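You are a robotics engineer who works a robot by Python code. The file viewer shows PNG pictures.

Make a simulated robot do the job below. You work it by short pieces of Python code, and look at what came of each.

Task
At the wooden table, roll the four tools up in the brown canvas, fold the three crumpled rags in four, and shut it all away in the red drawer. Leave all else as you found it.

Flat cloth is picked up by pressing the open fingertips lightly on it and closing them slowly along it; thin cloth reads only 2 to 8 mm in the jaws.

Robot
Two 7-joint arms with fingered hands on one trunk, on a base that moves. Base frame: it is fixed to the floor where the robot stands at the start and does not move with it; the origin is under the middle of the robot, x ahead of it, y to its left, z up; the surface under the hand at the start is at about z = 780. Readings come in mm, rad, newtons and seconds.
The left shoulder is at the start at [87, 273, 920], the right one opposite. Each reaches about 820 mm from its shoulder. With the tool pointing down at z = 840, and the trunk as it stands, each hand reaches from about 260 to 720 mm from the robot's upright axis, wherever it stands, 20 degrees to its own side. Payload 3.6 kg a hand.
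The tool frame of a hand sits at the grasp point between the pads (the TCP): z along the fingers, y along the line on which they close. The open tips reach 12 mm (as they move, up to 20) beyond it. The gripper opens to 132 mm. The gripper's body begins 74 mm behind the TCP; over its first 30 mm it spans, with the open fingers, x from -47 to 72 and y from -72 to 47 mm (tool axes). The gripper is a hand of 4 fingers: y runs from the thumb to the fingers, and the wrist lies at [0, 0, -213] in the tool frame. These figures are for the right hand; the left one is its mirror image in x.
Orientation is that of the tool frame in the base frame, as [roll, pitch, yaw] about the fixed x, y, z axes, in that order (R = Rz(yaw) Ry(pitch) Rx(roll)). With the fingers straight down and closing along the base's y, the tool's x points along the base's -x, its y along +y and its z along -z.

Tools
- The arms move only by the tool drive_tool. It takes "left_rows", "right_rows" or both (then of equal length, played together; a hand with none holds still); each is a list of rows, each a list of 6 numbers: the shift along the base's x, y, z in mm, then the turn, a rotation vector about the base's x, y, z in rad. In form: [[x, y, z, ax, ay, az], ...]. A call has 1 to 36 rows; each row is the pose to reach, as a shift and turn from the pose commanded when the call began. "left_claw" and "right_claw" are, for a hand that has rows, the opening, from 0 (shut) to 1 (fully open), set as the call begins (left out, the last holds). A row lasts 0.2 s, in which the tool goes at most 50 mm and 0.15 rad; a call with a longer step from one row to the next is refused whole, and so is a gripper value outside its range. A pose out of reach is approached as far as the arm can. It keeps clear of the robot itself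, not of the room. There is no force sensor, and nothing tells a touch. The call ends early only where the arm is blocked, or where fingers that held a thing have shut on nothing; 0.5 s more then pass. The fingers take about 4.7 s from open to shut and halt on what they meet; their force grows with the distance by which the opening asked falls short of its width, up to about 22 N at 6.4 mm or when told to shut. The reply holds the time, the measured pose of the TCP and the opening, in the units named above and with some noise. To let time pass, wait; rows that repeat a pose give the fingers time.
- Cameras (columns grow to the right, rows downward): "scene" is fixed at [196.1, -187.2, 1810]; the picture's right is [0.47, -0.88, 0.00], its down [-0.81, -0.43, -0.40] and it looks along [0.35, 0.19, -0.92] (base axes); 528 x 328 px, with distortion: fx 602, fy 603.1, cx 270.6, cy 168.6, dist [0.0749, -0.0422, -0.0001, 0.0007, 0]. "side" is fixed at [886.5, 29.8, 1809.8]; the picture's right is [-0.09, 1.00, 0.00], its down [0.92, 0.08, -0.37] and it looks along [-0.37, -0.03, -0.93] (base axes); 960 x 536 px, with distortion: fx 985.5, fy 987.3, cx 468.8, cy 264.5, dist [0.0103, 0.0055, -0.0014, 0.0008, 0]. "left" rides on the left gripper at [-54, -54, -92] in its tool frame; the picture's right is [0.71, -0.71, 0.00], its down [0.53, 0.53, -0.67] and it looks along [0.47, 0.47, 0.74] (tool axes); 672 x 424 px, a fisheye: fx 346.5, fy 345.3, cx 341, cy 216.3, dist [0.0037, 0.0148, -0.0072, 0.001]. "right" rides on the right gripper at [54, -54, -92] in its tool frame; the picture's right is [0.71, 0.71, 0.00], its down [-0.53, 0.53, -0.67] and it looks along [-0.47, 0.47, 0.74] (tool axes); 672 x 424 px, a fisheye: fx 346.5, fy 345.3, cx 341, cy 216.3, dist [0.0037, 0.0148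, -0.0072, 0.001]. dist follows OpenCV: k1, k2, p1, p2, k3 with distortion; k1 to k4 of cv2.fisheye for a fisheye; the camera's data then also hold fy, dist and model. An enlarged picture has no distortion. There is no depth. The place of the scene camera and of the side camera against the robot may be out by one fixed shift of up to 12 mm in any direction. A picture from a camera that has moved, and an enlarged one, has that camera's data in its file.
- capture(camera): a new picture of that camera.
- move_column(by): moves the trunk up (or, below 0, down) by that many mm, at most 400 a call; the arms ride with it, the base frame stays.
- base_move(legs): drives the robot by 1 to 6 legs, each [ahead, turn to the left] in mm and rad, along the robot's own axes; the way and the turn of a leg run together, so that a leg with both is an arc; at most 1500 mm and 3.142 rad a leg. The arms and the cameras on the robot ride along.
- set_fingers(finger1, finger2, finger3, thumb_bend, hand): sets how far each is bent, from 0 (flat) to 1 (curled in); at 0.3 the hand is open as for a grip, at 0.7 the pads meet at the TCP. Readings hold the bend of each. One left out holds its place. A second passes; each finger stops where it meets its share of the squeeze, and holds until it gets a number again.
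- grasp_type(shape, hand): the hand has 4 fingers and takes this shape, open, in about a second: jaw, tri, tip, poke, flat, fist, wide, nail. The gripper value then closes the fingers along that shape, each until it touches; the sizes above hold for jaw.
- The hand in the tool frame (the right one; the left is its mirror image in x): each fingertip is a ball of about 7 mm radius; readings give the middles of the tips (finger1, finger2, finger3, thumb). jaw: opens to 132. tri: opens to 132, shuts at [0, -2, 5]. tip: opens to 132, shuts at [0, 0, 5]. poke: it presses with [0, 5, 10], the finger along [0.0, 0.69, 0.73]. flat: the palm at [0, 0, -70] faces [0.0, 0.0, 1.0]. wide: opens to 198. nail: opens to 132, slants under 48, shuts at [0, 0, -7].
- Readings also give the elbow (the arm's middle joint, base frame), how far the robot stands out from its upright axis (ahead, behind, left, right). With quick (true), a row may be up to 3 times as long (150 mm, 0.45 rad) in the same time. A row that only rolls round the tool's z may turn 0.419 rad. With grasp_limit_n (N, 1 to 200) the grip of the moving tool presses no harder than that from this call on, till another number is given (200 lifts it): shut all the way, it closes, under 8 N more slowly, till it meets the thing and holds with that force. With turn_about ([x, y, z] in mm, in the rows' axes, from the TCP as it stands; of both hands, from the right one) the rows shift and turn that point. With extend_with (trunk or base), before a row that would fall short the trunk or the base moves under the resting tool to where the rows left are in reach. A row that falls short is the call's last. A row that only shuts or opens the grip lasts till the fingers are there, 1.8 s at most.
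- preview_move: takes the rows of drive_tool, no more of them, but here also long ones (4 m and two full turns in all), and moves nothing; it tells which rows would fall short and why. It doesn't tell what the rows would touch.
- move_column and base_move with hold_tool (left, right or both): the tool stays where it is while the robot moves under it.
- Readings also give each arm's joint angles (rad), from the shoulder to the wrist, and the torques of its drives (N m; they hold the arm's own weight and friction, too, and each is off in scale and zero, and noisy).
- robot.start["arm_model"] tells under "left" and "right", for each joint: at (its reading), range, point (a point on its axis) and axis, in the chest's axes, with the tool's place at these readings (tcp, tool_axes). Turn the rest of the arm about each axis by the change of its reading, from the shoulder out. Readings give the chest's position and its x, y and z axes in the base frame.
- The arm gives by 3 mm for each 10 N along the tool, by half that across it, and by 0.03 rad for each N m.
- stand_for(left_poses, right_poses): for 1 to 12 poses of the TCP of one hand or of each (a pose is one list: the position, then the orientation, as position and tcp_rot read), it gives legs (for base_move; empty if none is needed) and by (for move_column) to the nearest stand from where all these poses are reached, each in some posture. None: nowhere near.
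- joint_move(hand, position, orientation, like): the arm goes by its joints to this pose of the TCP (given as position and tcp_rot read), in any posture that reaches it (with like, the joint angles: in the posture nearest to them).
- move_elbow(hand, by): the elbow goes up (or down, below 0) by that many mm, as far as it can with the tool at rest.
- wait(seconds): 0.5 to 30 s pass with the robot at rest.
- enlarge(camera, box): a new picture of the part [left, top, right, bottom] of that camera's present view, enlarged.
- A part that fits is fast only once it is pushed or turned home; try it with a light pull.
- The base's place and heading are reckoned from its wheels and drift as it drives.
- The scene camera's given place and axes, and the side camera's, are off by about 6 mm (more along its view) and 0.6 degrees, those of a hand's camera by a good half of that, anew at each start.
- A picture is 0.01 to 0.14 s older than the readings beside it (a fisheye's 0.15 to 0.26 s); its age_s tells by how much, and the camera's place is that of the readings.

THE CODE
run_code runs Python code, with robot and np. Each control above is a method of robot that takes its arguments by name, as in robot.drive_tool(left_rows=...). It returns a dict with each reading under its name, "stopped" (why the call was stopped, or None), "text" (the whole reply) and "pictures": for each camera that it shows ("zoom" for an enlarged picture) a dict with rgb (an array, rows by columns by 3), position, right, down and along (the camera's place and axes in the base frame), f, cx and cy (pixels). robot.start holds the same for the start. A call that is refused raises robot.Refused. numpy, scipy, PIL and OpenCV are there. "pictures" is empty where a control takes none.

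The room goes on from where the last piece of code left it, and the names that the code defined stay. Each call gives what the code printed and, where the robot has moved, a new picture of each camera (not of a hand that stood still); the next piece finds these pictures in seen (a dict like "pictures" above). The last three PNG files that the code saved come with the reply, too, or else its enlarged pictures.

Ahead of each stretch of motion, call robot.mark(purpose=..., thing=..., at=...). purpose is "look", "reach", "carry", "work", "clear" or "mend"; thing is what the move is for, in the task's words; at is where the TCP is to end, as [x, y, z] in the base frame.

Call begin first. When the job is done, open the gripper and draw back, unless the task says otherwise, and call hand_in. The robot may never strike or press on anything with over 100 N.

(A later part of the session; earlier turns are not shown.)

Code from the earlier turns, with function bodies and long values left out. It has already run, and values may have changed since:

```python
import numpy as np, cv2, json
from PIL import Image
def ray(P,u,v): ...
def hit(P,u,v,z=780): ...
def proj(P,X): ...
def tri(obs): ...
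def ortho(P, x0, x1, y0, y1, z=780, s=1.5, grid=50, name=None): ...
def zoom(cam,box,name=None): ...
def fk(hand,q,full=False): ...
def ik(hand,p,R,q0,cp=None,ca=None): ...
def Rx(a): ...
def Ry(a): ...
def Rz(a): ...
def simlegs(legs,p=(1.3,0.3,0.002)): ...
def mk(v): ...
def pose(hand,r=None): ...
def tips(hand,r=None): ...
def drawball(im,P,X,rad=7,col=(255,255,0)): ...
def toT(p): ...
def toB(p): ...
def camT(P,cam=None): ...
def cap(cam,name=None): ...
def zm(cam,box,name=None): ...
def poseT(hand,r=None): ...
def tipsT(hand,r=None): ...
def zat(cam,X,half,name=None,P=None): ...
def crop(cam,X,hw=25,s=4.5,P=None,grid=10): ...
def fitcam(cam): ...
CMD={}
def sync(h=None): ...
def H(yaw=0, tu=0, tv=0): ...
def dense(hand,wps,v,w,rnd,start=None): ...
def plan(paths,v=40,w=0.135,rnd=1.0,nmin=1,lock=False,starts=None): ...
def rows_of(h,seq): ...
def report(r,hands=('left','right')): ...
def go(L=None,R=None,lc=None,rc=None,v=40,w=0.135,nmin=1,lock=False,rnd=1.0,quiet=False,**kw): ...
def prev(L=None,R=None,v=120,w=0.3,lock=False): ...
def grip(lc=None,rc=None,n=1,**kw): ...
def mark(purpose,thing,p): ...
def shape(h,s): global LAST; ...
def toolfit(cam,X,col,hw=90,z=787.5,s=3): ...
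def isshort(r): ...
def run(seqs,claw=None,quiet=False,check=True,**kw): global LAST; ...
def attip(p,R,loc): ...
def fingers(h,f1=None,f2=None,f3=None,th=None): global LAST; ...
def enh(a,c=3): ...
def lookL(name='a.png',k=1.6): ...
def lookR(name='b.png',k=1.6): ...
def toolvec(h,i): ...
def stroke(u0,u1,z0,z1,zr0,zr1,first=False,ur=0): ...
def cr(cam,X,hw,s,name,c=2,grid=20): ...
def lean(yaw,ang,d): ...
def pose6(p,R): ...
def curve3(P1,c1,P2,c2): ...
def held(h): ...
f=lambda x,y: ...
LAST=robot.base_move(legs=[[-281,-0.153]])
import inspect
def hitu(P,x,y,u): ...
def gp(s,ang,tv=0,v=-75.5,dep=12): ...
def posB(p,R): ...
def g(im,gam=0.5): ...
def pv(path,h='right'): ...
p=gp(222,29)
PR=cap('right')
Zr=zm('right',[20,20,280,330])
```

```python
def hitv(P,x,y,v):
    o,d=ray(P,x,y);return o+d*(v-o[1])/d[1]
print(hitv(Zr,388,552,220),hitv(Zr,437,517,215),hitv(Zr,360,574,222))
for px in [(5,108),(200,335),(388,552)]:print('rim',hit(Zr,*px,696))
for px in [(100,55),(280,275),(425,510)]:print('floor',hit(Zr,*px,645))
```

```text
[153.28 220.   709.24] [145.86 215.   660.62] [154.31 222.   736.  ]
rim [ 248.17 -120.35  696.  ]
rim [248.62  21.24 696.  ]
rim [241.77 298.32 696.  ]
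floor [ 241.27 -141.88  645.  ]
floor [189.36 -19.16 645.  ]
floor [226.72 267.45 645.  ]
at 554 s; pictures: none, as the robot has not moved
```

```python
mark('work','red drawer',gp(285,24)[0])
old=CMD['right']
LAST=robot.base_move(legs=[[-45,0]],hold_tool='right');print(LAST['stopped'],LAST['robot x, y, heading'])
print(poseT('right')[0],old[0],LAST['right_joint torques'],LAST['chest position'])
r=robot.preview_move(right_rows=[[0,0,0,0,0,0]]);print(r['text'][:400])
sync('left')
```

```text
None [-76.5, -218.4, 0.212]
[-223.53  -76.29  691.  ] [-230.68  -75.5   691.2 ] [8.91, 0.52, 4.27, 3.44, 0.94, 2.1, 0.19] [-31.2, -208.3, 894.2]
every row is in reach
right fingertips at the last pose, as now bent (base frame): [[289.0, -197.0, 686.0], [287.0, -189.0, 686.0], [294.0, -189.0, 689.0], [297.0, -197.0, 690.0]]
at 555 s; pictures: scene, left, side
```

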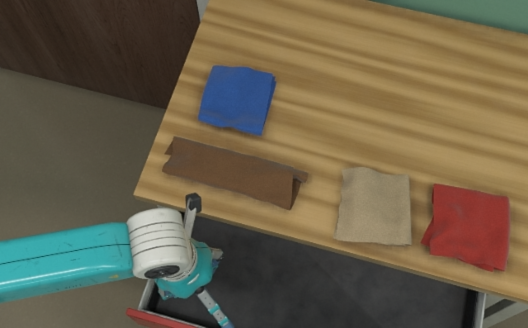

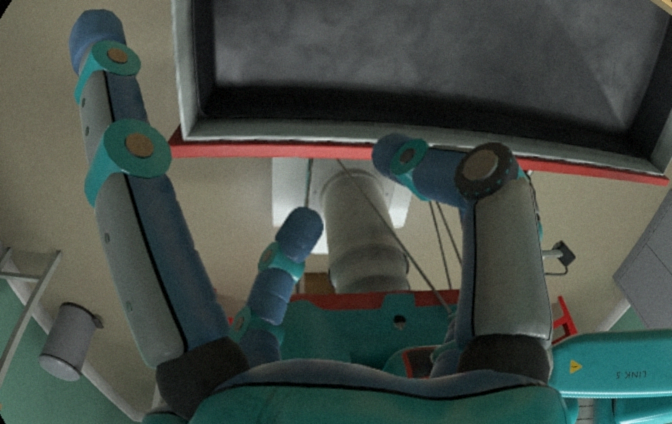

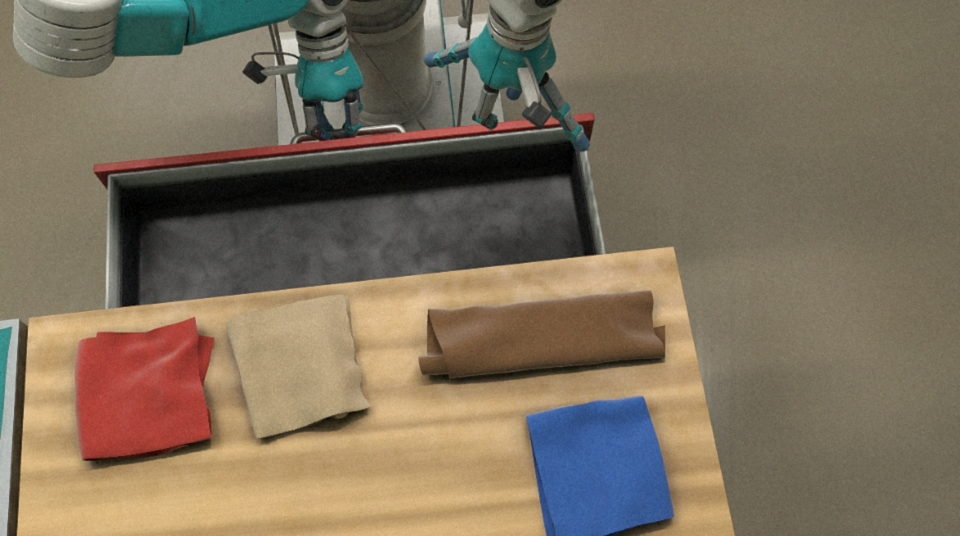

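```python
for s,a in [(238,28),(254,27),(270,25.5),(286,23.5)]:
    p=gp(s,a)
    go(R=[(p[0],p[1],6)],v=6)
    lag=poseT('right')[0][0]-p[0][0]
    print(s,lag,LAST['right_joint torques'])
    if lag>12.5:break
PR=lookR('a.png')
```

```text
right t=556.2 pos [-232.4  -76.8  691.1] err [14.4 -1.3 -0. ] rot err [-0.1 -1.2 -0.3] gap 5.2 jaw q [2.14, 0.527, -1.712, 2.384, 1.192, -1.403, 0.037]
238 14.446635130918906 [7.91, -0.31, 4.48, 4.84, 1.48, 2.13, 0.16]
at 556 s; pictures: scene, right, side, a.png
```

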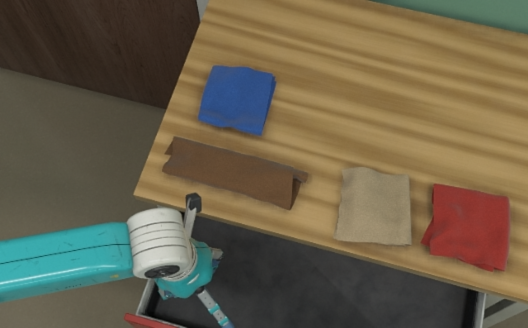

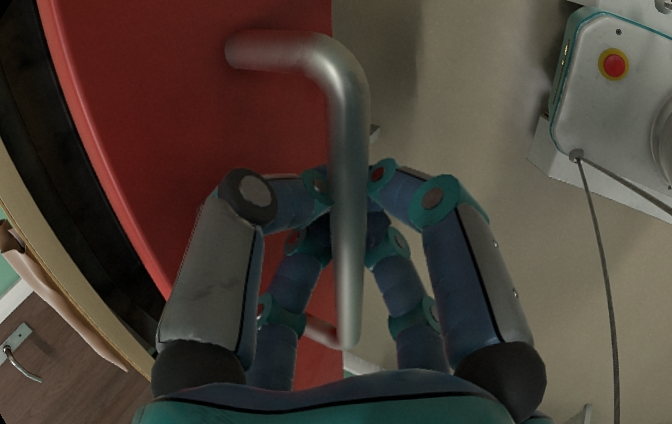

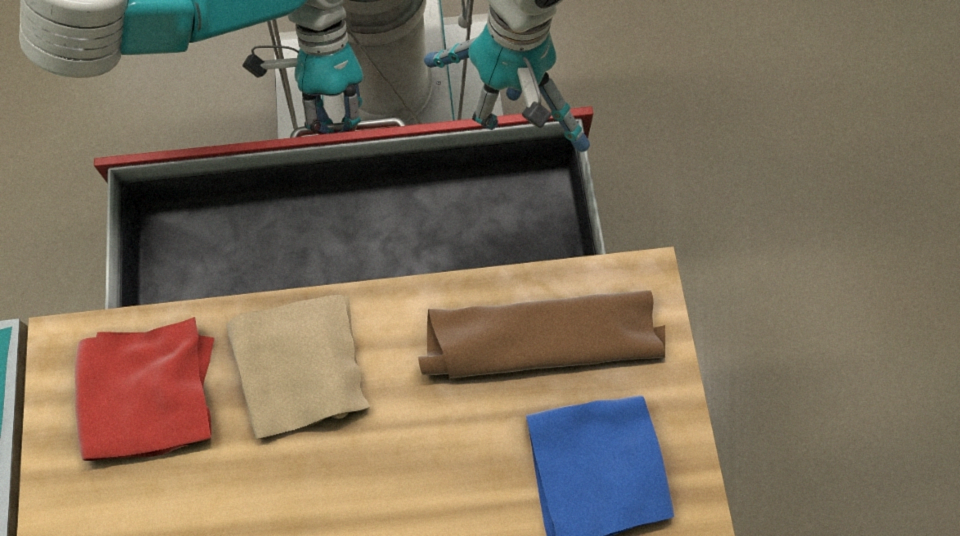

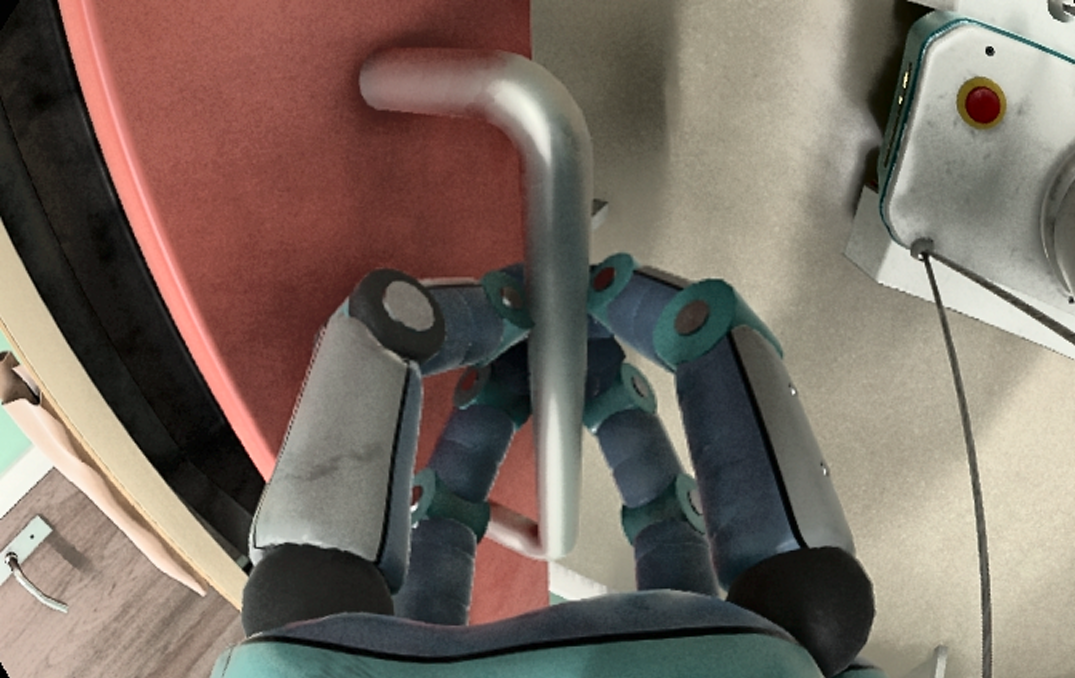

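```python
def cmd_tcp(h):
    r=robot.preview_move(**{h+'_rows':[[0,0,0,0,0,0]]})
    l=[x for x in r['text'].split('\n') if 'at the last pose' in x][0]
    T=np.array([toT(np.array(t)) for t in eval(l.split(': ',1)[1])])
    return poseT(h)[0]+(T.mean(0)-tipsT(h).mean(0))
c=cmd_tcp('right');print(c,CMD['right'][0])
CMD['right']=(np.array([c[0],-76.3,691.0]),CMD['right'][1])
for s,a in [(247,27.5),(263,26),(279,24.5)]:
    p=gp(s,a)
    go(R=[(p[0],p[1],6)],v=6)
    lag=poseT('right')[0][0]-p[0][0]
    print(s,lag,LAST['right_joint torques'])
    if lag>12.5:break
PR=lookR('a.png')
```

```text
[-240.21  -75.96  690.29] [-246.87  -75.5   691.1 ]
right t=557.2 pos [-248.2  -76.7  691.1] err [ 7.7 -1.2  0. ] rot err [-0.2 -0.7 -0.3] gap 5.2 jaw q [2.143, 0.504, -1.691, 2.412, 1.216, -1.419, 0.077]
247 7.712480563035399 [10.13, -0.13, 5.56, 4.2, 1.13, 2.16, 0.28]
right t=558.1 pos [-264.7  -76.7  690.9] err [ 7.6 -1.2 -0. ] rot err [ 0.1 -0.7 -0.3] gap 5.2 jaw q [2.142, 0.487, -1.669, 2.438, 1.243, -1.424, 0.115]
263 7.558411429280909 [9.37, 0.49, 5.2, 4.04, 1.19, 2.51, 0.23]
right t=559.1 pos [-281.8  -76.9  690.9] err [ 6.7 -1.4  0.1] rot err [-0.2 -0.9 -0.2] gap 5.2 jaw q [2.145, 0.459, -1.644, 2.459, 1.276, -1.435, 0.152]
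279 6.7388149434741536 [9.37, -0.23, 6.06, 2.72, 0.78, 2.87, 0.17]
at 559 s; pictures: scene, right, side, a.png
```

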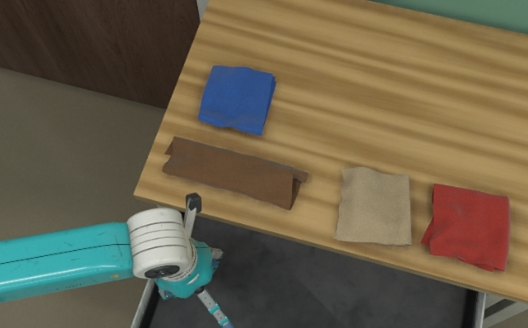

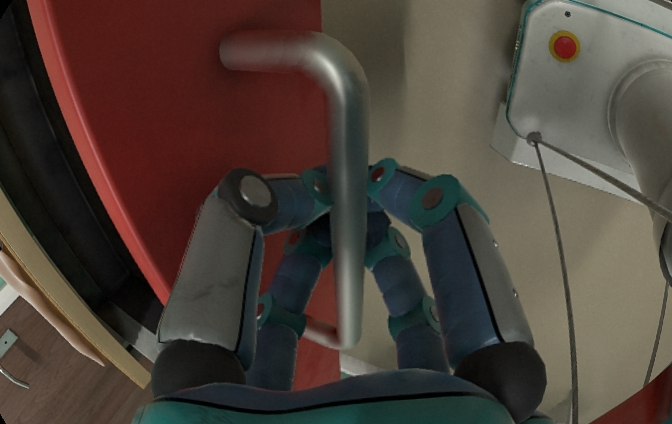

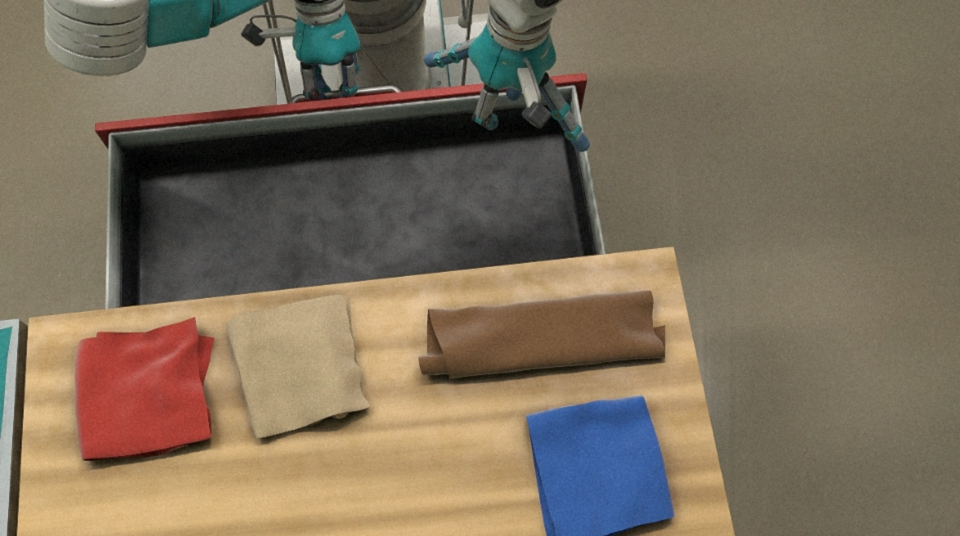

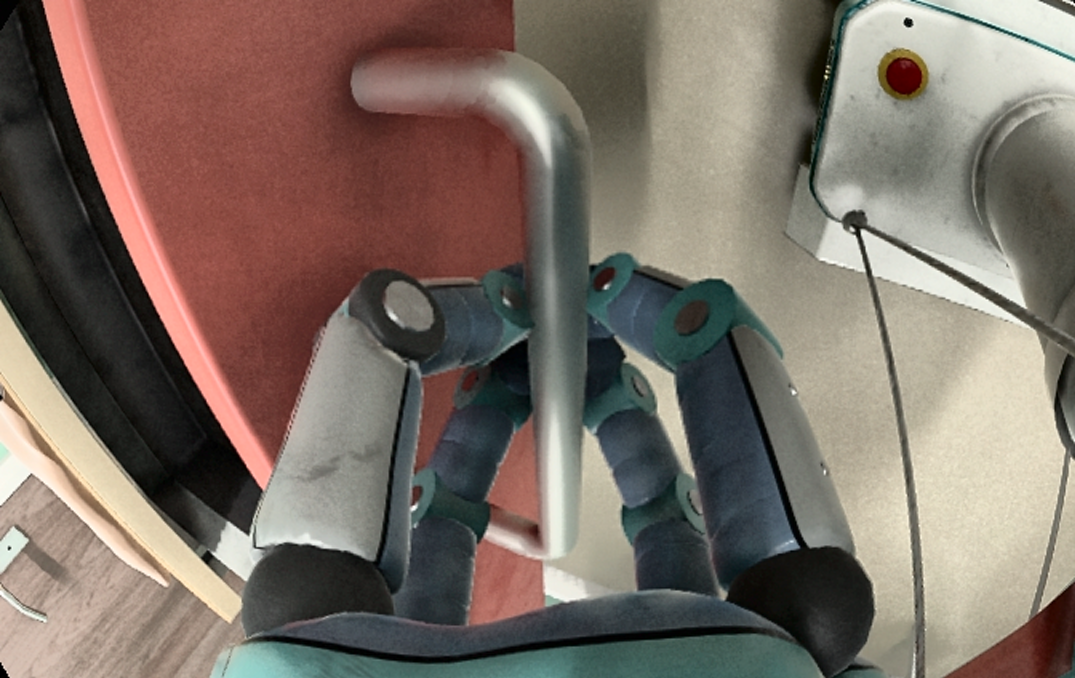

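```python
Za=zm('side',[400,250,690,412],'a.png')
Zb=zm('scene',[150,110,330,222]);Image.fromarray(cv2.resize(enh(Zb['rgb']),None,fx=2,fy=2,interpolation=cv2.INTER_CUBIC)).save('b.png')
Zc=zm('side',[60,280,390,470],'c.png')
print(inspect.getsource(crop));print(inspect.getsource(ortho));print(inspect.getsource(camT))
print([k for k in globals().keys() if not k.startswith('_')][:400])
```

```text
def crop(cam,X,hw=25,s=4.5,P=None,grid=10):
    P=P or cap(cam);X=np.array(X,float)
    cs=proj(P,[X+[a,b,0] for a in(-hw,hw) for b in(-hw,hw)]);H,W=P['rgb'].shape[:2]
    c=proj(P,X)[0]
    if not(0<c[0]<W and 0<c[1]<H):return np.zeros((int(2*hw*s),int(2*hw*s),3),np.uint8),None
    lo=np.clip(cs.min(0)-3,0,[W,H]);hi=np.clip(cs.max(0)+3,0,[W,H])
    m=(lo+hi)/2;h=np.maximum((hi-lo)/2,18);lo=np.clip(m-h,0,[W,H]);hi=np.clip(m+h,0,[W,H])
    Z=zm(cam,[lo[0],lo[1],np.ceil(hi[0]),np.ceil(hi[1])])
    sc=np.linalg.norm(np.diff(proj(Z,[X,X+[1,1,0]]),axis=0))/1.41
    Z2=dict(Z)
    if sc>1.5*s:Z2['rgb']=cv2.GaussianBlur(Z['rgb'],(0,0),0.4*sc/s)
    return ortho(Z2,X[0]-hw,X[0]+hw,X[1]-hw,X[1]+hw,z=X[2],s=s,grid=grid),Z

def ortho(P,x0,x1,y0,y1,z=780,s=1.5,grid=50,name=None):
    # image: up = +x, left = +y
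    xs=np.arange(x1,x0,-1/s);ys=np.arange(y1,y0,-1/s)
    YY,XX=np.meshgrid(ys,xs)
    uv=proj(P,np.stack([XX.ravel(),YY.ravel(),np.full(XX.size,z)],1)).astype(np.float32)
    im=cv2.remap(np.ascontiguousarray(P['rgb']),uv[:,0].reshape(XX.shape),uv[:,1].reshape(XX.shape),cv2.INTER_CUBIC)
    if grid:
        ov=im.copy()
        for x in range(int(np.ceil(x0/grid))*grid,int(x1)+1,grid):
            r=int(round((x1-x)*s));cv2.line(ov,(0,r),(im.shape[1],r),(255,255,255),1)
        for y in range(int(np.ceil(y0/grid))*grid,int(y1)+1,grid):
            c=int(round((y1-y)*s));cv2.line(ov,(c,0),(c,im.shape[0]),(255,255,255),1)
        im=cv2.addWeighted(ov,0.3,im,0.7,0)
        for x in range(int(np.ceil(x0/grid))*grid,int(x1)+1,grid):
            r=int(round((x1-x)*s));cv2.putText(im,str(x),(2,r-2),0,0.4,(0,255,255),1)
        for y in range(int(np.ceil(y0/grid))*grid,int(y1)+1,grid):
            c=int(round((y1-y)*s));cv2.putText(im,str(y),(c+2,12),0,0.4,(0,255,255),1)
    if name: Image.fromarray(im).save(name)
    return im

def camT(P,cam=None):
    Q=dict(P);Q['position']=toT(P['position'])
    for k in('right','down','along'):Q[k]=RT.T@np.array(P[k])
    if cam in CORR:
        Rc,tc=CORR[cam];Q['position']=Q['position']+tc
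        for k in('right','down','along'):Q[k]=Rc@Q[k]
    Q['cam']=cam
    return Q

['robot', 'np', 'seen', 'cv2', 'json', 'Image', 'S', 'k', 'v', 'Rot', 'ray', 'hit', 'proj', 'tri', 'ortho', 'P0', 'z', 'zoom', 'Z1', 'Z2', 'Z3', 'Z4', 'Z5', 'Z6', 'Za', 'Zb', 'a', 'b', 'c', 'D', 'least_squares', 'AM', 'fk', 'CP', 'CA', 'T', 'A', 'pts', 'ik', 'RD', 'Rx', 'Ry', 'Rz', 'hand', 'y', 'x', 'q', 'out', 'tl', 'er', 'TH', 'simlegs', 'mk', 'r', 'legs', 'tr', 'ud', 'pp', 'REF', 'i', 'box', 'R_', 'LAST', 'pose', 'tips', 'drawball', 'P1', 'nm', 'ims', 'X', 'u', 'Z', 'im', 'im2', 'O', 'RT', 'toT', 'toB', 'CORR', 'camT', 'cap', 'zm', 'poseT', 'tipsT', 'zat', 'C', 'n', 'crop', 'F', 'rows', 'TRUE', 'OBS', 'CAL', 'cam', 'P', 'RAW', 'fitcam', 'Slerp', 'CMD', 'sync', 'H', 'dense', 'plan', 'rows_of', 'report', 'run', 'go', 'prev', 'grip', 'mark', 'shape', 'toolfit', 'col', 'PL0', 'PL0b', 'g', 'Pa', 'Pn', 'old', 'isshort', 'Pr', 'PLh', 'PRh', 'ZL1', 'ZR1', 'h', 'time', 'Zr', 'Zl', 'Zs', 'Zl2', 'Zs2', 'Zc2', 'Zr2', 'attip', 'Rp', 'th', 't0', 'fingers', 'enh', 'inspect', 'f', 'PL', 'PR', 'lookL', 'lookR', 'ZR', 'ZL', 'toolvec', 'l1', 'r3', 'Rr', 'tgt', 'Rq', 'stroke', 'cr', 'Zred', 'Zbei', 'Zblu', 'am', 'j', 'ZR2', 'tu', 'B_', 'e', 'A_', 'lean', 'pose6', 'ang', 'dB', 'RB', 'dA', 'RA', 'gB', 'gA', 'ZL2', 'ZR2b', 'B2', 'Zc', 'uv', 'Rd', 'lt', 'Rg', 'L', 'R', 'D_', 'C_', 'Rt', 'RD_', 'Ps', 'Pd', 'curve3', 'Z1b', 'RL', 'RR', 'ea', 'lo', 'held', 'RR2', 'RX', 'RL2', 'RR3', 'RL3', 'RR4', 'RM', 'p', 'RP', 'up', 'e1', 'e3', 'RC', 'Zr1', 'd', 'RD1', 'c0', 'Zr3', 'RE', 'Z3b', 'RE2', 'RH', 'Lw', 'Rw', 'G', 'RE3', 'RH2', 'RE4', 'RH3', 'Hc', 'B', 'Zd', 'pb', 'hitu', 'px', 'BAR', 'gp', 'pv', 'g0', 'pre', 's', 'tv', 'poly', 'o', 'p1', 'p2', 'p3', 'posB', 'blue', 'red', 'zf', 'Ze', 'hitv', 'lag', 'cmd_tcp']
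at 559 s; pictures: a.png, b.png, c.png
```

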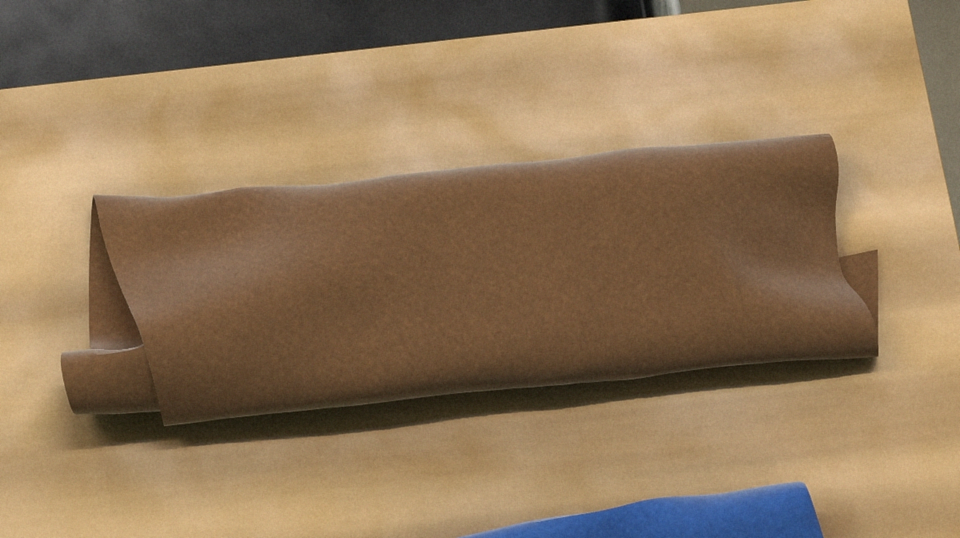

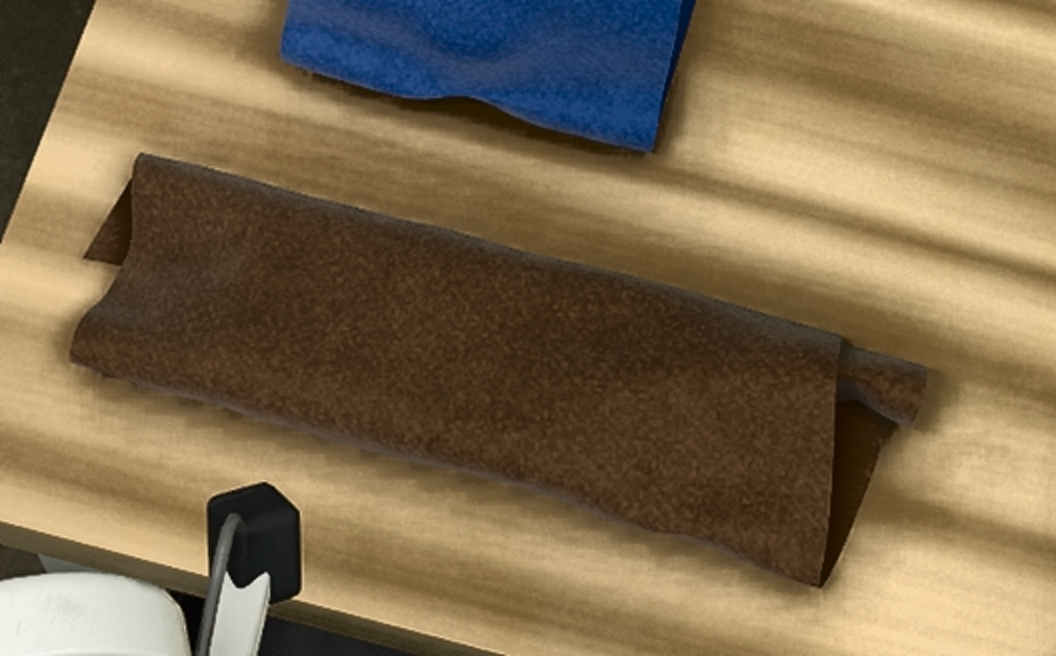

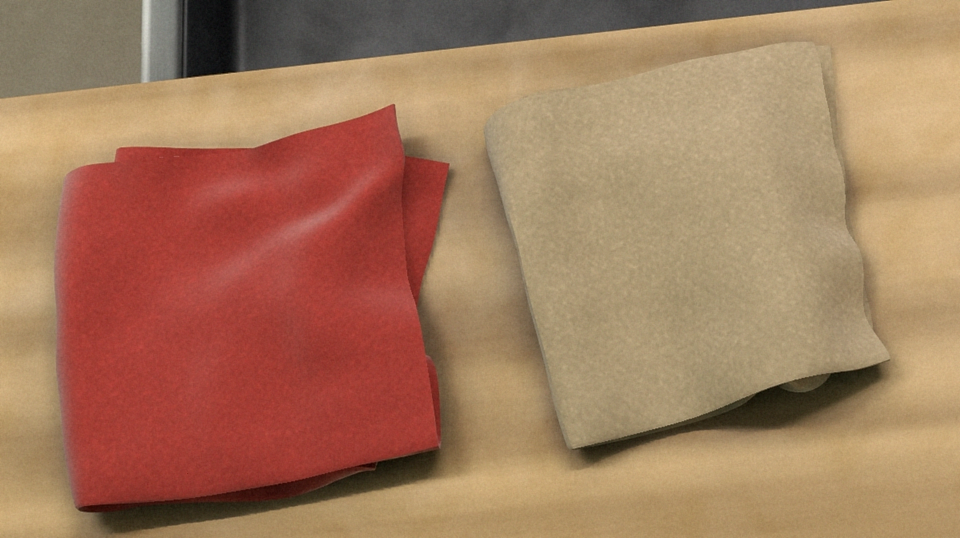

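```python
p0,R0=poseT('right')
R1=H(45,24.5,0)
rel=(np.array([p0[0]-0.5,-76.5,691.0]),R1)
path=[(rel[0]+[-6,0,22],H(45,23,0),8),(rel[0]+[-6,0,50],H(45,15,0),14),(rel[0]+[25,-15,100],H(40,8,0),25),([-140,-220,860],H(10,4,5),40)]
print(pv([rel]+[q[:2] for q in path]))
mark('clear','handle of the red drawer',path[-1][0])
go(R=[rel],rc=36,nmin=6,grasp_limit_n=20)
print(tipsT('right'))
PR=lookR('a.png')
```

```text
['every row is in reach']
right t=560.6 pos [-282.2  -76.4  691.1] err [0.1 0.1 0.1] rot err [-0.1 -0.5  0.1] gap 34.8 jaw q [2.143, 0.466, -1.644, 2.457, 1.278, -1.424, 0.14]
[[-295.73  -94.12  679.07]
 [-294.93  -59.75  678.83]
 [-264.58  -58.76  693.55]
 [-262.82  -93.83  693.  ]]
at 561 s; pictures: scene, right, side, a.png
```

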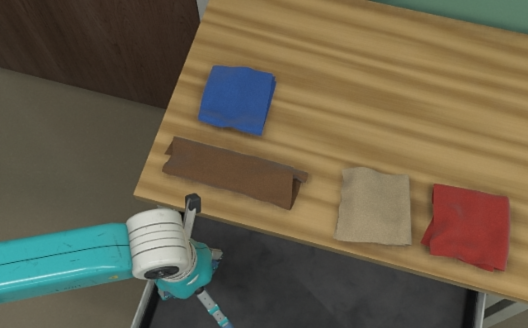

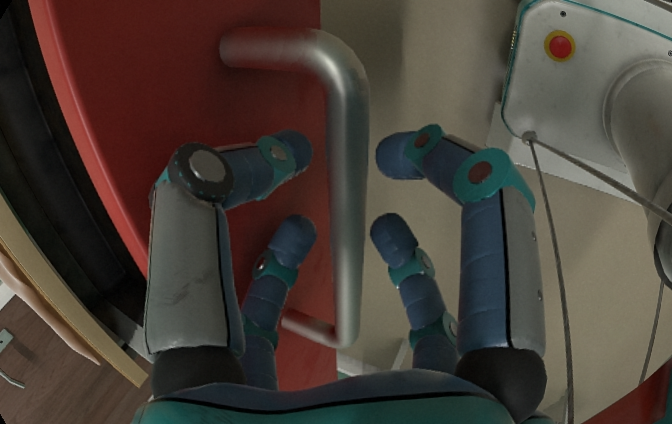

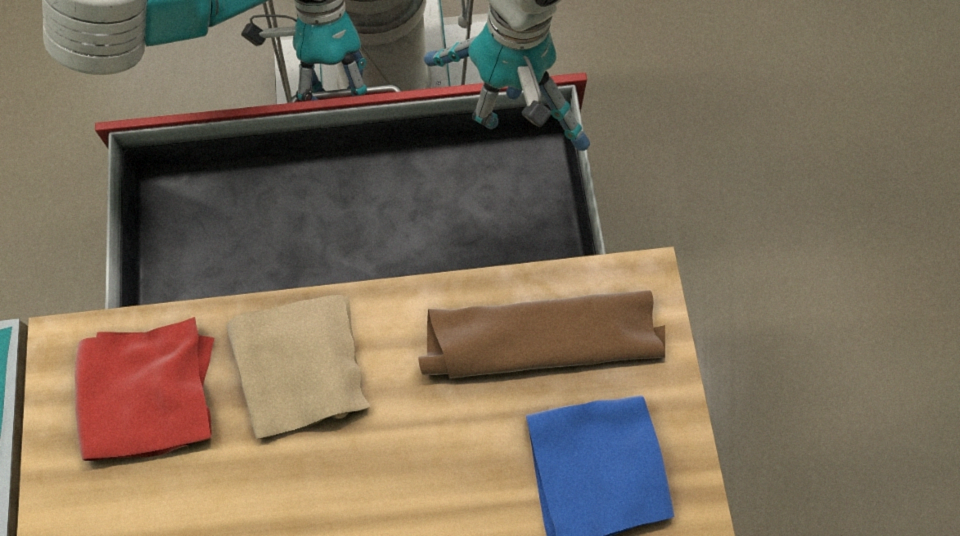

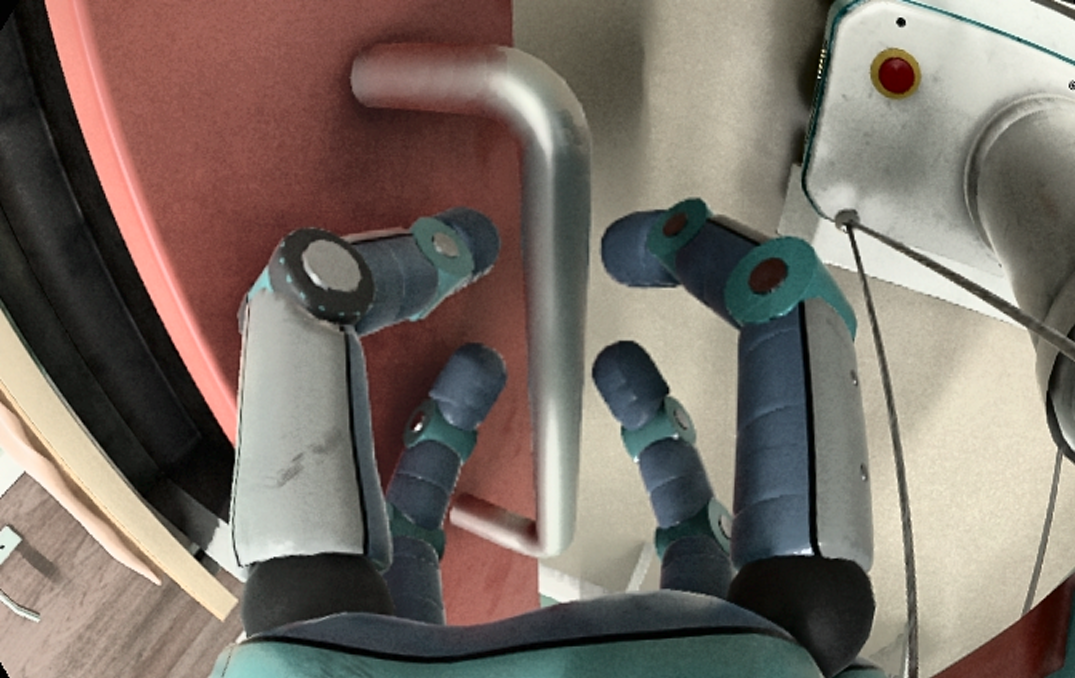

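```python
for a in (0,2,3,5):
    print(a,pv([([0,140,860],H(-45,3,0)),([70,147,850],H(-45,a+2,0)),([92,147,791],H(-45,a,0))],'left')[0][:120])
for a in (0,2,3,5):
    print(a,pv([([0,140,860],H(100,3,0)),([70,147,850],H(135,a+2,0)),([92,147,791],H(135,a,0))],'left')[0][:120])
path=[(rel[0]+[-8,0,22],H(45,23.5,0),8),(rel[0]+[-8,0,50],H(45,15,0),14),(rel[0]+[25,-15,100],H(40,8,0),25),([-140,-220,860],H(10,4,5),40)]
go(R=path)
mark('reach','canvas roll',[92,147,791])
shape('left','jaw')
go(L=[([55,147,865],H(-45,5,0))],v=30,w=0.14)
PL=lookL('a.png')
```

```text
0 left hand would fall short: row 7 (row 7: the arm is stretched; short by 7.0 mm and 0.0 rad; the last pose is in reach w
2 every row is in reach
3 every row is in reach
5 every row is in reach
0 left hand would fall short: row 6 (row 6: the arm is stretched; short by 9.0 mm and 0.017 rad; the last pose is in reach
2 every row is in reach
3 every row is in reach
5 every row is in reach
right t=563.8 pos [-139.6 -220.2  860.3] err [ 0.4 -0.2  0.3] rot err [-0.1 -0.1 -0.1] gap 34.8 jaw q [2.089, 1.255, -1.381, 1.965, 2.0, -1.522, -0.562]
left jaw [0.31, 0.31, 0.29, 0.31] [[-68.9, -0.1, 8.1], [0.0, 71.4, 5.4], [73.6, -0.3, 4.9], [-0.1, -72.3, 6.2]]
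left t=567.8 pos [ 54.4 146.9 864.7] err [-0.6 -0.1 -0.3] rot err [-0.2  0.1 -0.1] gap 132.0 jaw q [2.14, 0.677, -1.63, 0.852, -1.161, 1.606, -1.761]
at 568 s; pictures: scene, right, left, side, a.png
```

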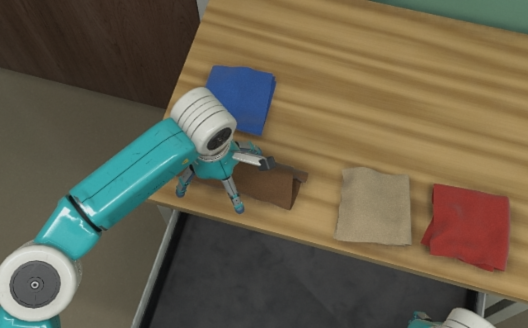

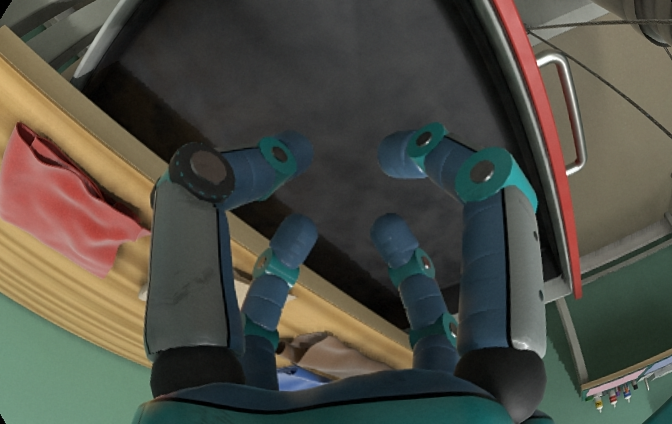

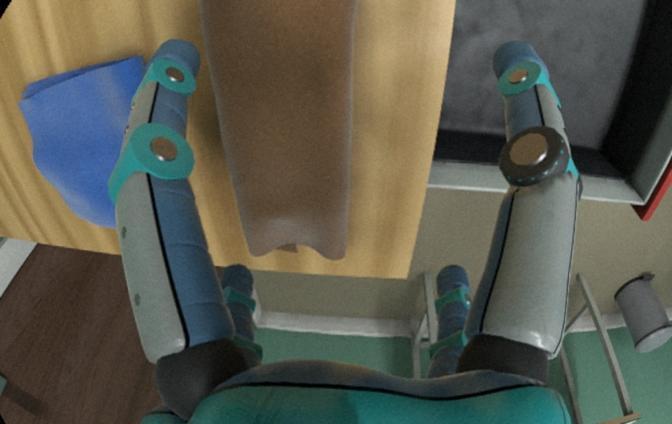

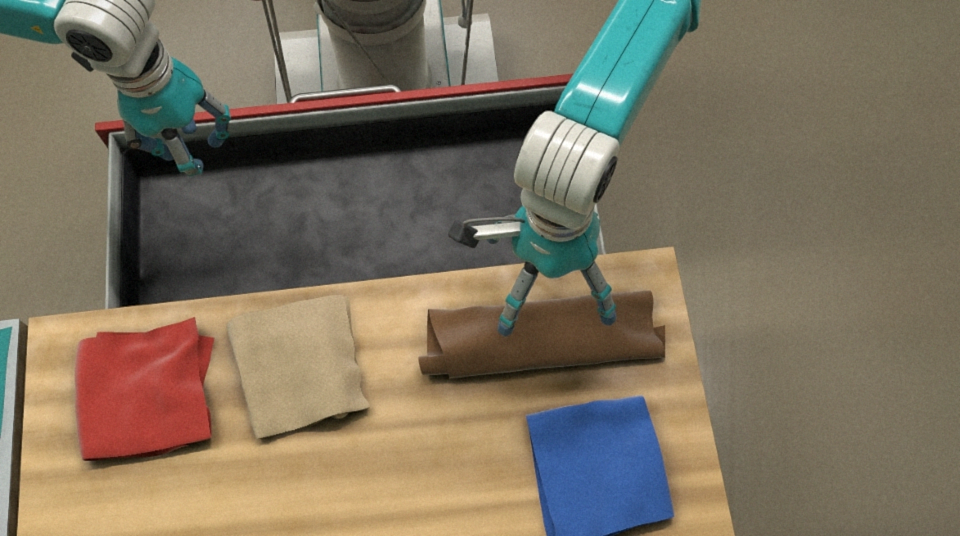

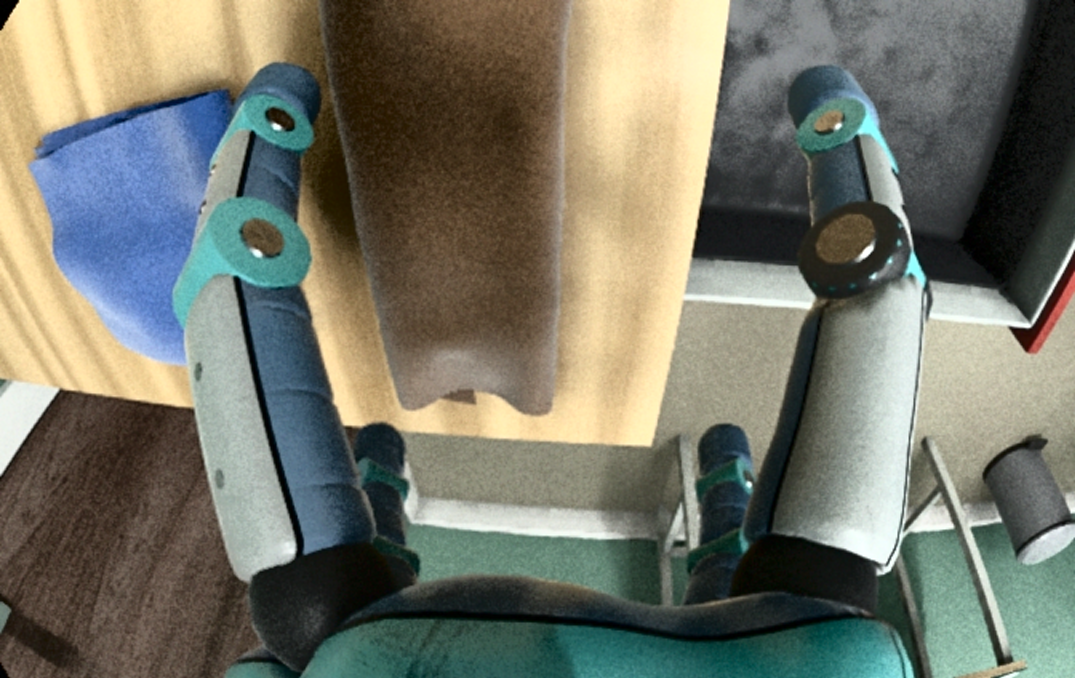

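```python
PR=cap('right');S=cap('side')
print('cam',PL['position'],PR['position'])
for px in [(322,20),(345,150),(372,290),(398,400)]:print('rear',hit(PL,px[0]/1.6,px[1]/1.6,789))
for px in [(569,20),(566,150),(560,290),(552,405)]:print('front',hit(PL,px[0]/1.6,px[1]/1.6,786))
for px in [(728,10),(700,200),(652,445)]:print('table edge',hit(PL,px[0]/1.6,px[1]/1.6,777))
# drawer floor height by texture matching between left cam and side cam / right cam and side cam
def ncc(a,b):
    a=a-a.mean();b=b-b.mean();return float((a*b).sum()/np.sqrt((a*a).sum()*(b*b).sum()))
def bp(im):
    x=im.astype(np.float32).mean(2);return cv2.GaussianBlur(x,(0,0),2)-cv2.GaussianBlur(x,(0,0),10)
ZL=zm('left',[450,0,640,130]);ZS=zm('side',[380,140,600,270]);ZR=zm('right',[200,0,480,140]);ZS2=zm('side',[130,150,400,300])
a=ortho(ZL,-200,-20,20,215,z=650,s=2.5,grid=0);b=ortho(ZS,-200,-20,20,215,z=650,s=2.5,grid=0)
Image.fromarray(np.hstack([enh(a),enh(b)])).save('a.png')
a=ortho(ZR,-200,-20,-340,-145,z=650,s=2.5,grid=0);b=ortho(ZS2,-200,-20,-340,-145,z=650,s=2.5,grid=0)
Image.fromarray(np.hstack([enh(a),enh(b)])).save('b.png')
Zq=zm('right',[270,320,400,400],'c.png')
```

```text
cam [ 47.39  71.82 956.6 ] [-190.4  -290.29  943.7 ]
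rear [131.12  90.7  789.  ]
rear [130.2  136.61 789.  ]
rear [130.89 196.5  789.  ]
rear [131.68 260.84 789.  ]
front [ 54.9   95.47 786.  ]
front [ 55.14 138.36 786.  ]
front [ 56.28 195.03 786.  ]
front [ 58.82 259.97 786.  ]
table edge [  6.38  89.44 777.  ]
table edge [  7.17 157.84 777.  ]
table edge [  7.21 296.68 777.  ]
at 568 s; pictures: a.png, b.png, c.png
```

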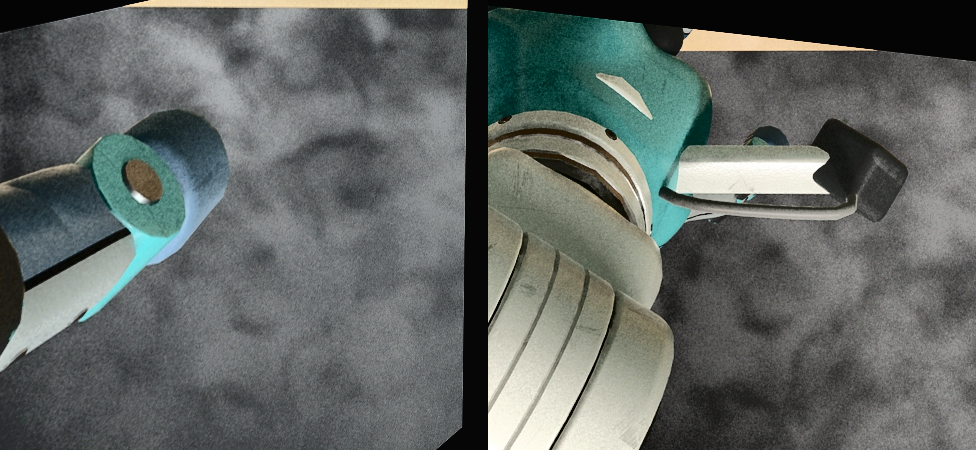

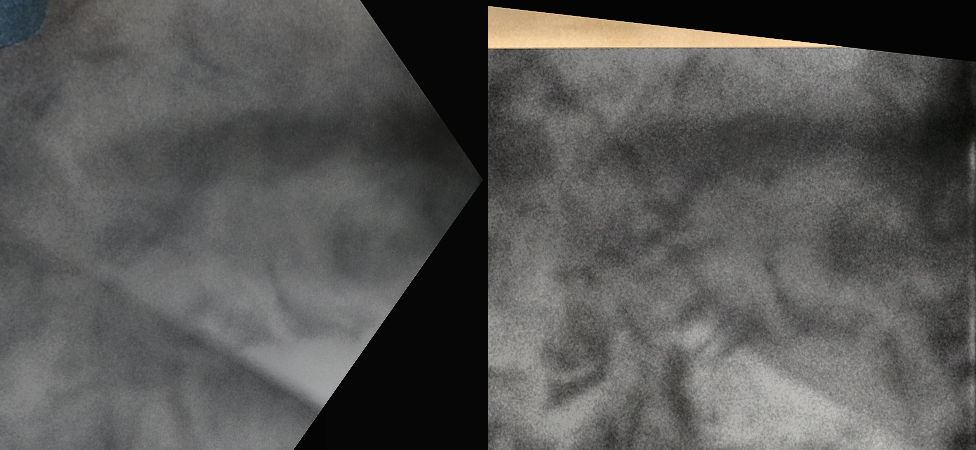

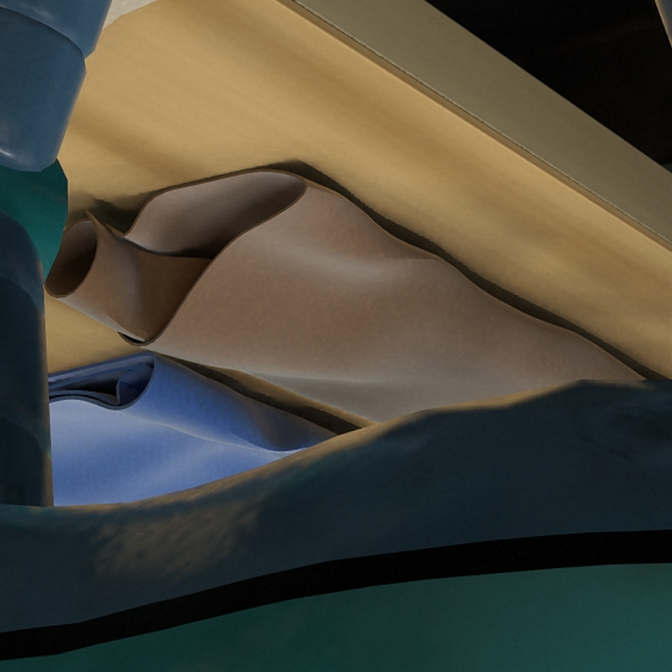

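```python
def zscan(A,B,box,zs=range(636,672,2),s=2):
    out=[]
    for z in zs:
        a=bp(ortho(A,*box,z=z,s=s,grid=0));m=12
        b=bp(ortho(B,box[0]-m,box[1]+m,box[2]-m,box[3]+m,z=z,s=s,grid=0))
        r=cv2.matchTemplate(b,a,cv2.TM_CCOEFF_NORMED);_,mx,_,l=cv2.minMaxLoc(r)
        out.append((z,round(mx,2),(m*s-l[1])/s,(m*s-l[0])/s))
    return out
print(zscan(ZR,ZS2,(-140,-40,-290,-190),zs=range(640,670,5)))
ZR3=zm('right',[310,170,400,300]);ZS3=zm('side',[230,140,480,280])
Image.fromarray(np.hstack([enh(ortho(ZR3,-200,0,-150,150,z=652,s=1.8,grid=50)),enh(ortho(ZL,-200,0,-150,150,z=652,s=1.8,grid=50))])).save('a.png')
print(zscan(ZL,ZS,(-190,-115,30,110),zs=range(640,670,5)))
C=cap('scene');ZC=zm('scene',[160,230,330,328])
print(zscan(ZL,ZC,(-150,-40,30,110),zs=range(640,670,5)))
# same comparison on the table top, to learn the cameras' offset
ZRt=zm('right',[0,180,150,330]);ZSt=zm('side',[60,300,300,536])
Image.fromarray(np.hstack([enh(ortho(cap('right'),0,200,-420,-200,z=782,s=2,grid=50)),enh(ortho(S,0,200,-420,-200,z=782,s=2,grid=50))])).save('b.png')
```

```text
[(640, 0.51, -8.0, -9.0), (645, 0.43, -5.0, -7.0), (650, 0.34, -1.5, -5.0), (655, 0.26, 2.5, -3.0), (660, 0.18, 5.5, -0.5), (665, 0.15, 10.0, 1.5)]
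[(640, 0.69, 2.0, -8.5), (645, 0.74, 1.5, -8.5), (650, 0.74, 1.0, -9.0), (655, 0.37, 0.5, -9.5), (660, 0.19, -0.5, -11.0), (665, 0.13, -1.0, -11.5)]
[(640, 0.59, 11.5, -6.5), (645, 0.51, 9.0, -7.0), (650, 0.39, 6.5, -7.0), (655, 0.28, 3.0, -8.0), (660, 0.16, 0.5, -9.0), (665, 0.1, -1.5, -11.5)]
at 568 s; pictures: a.png, b.png
```

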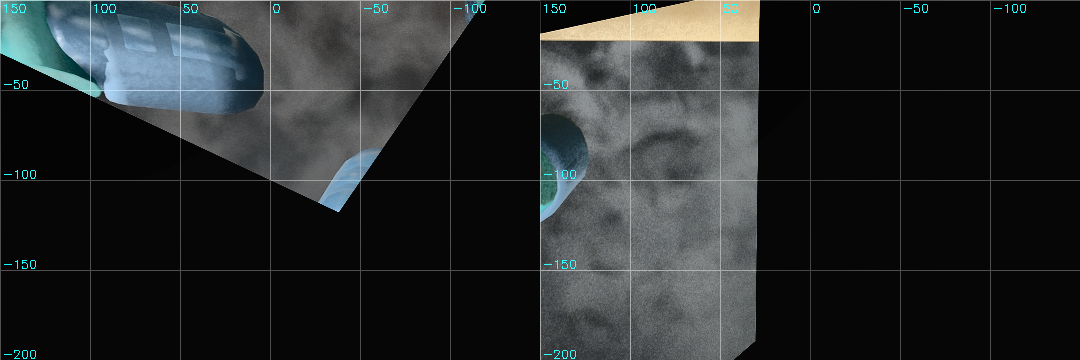

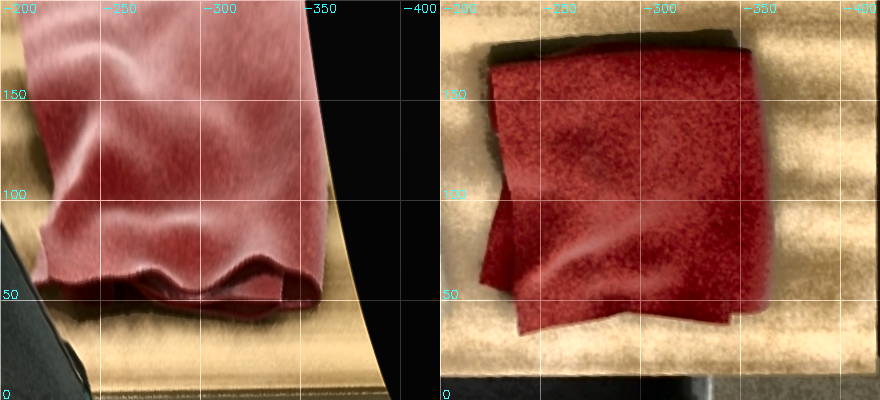

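```python
PLa=PL;ZLa=ZL
mark('reach','canvas roll',[92,147,791])
LAST=robot.base_move(legs=[[36,0]]);print(LAST['stopped'],LAST['robot x, y, heading'],toT(np.array([*LAST['robot x, y, heading'][:2],0])))
sync();print(CMD['left'][0],cmd_tcp('left'),CMD['right'][0])
PL=lookL('a.png')
Zq=zm('right',[250,300,420,410],'b.png')
```

```text
None [-45.4, -214.7, 0.215] [-556.45  -28.79    0.  ]
[ 90.09 147.59 865.4 ] [ 90.32 147.23 865.5 ] [-103.93 -219.69  860.2 ]
at 569 s; pictures: scene, right, left, side, a.png, b.png
```

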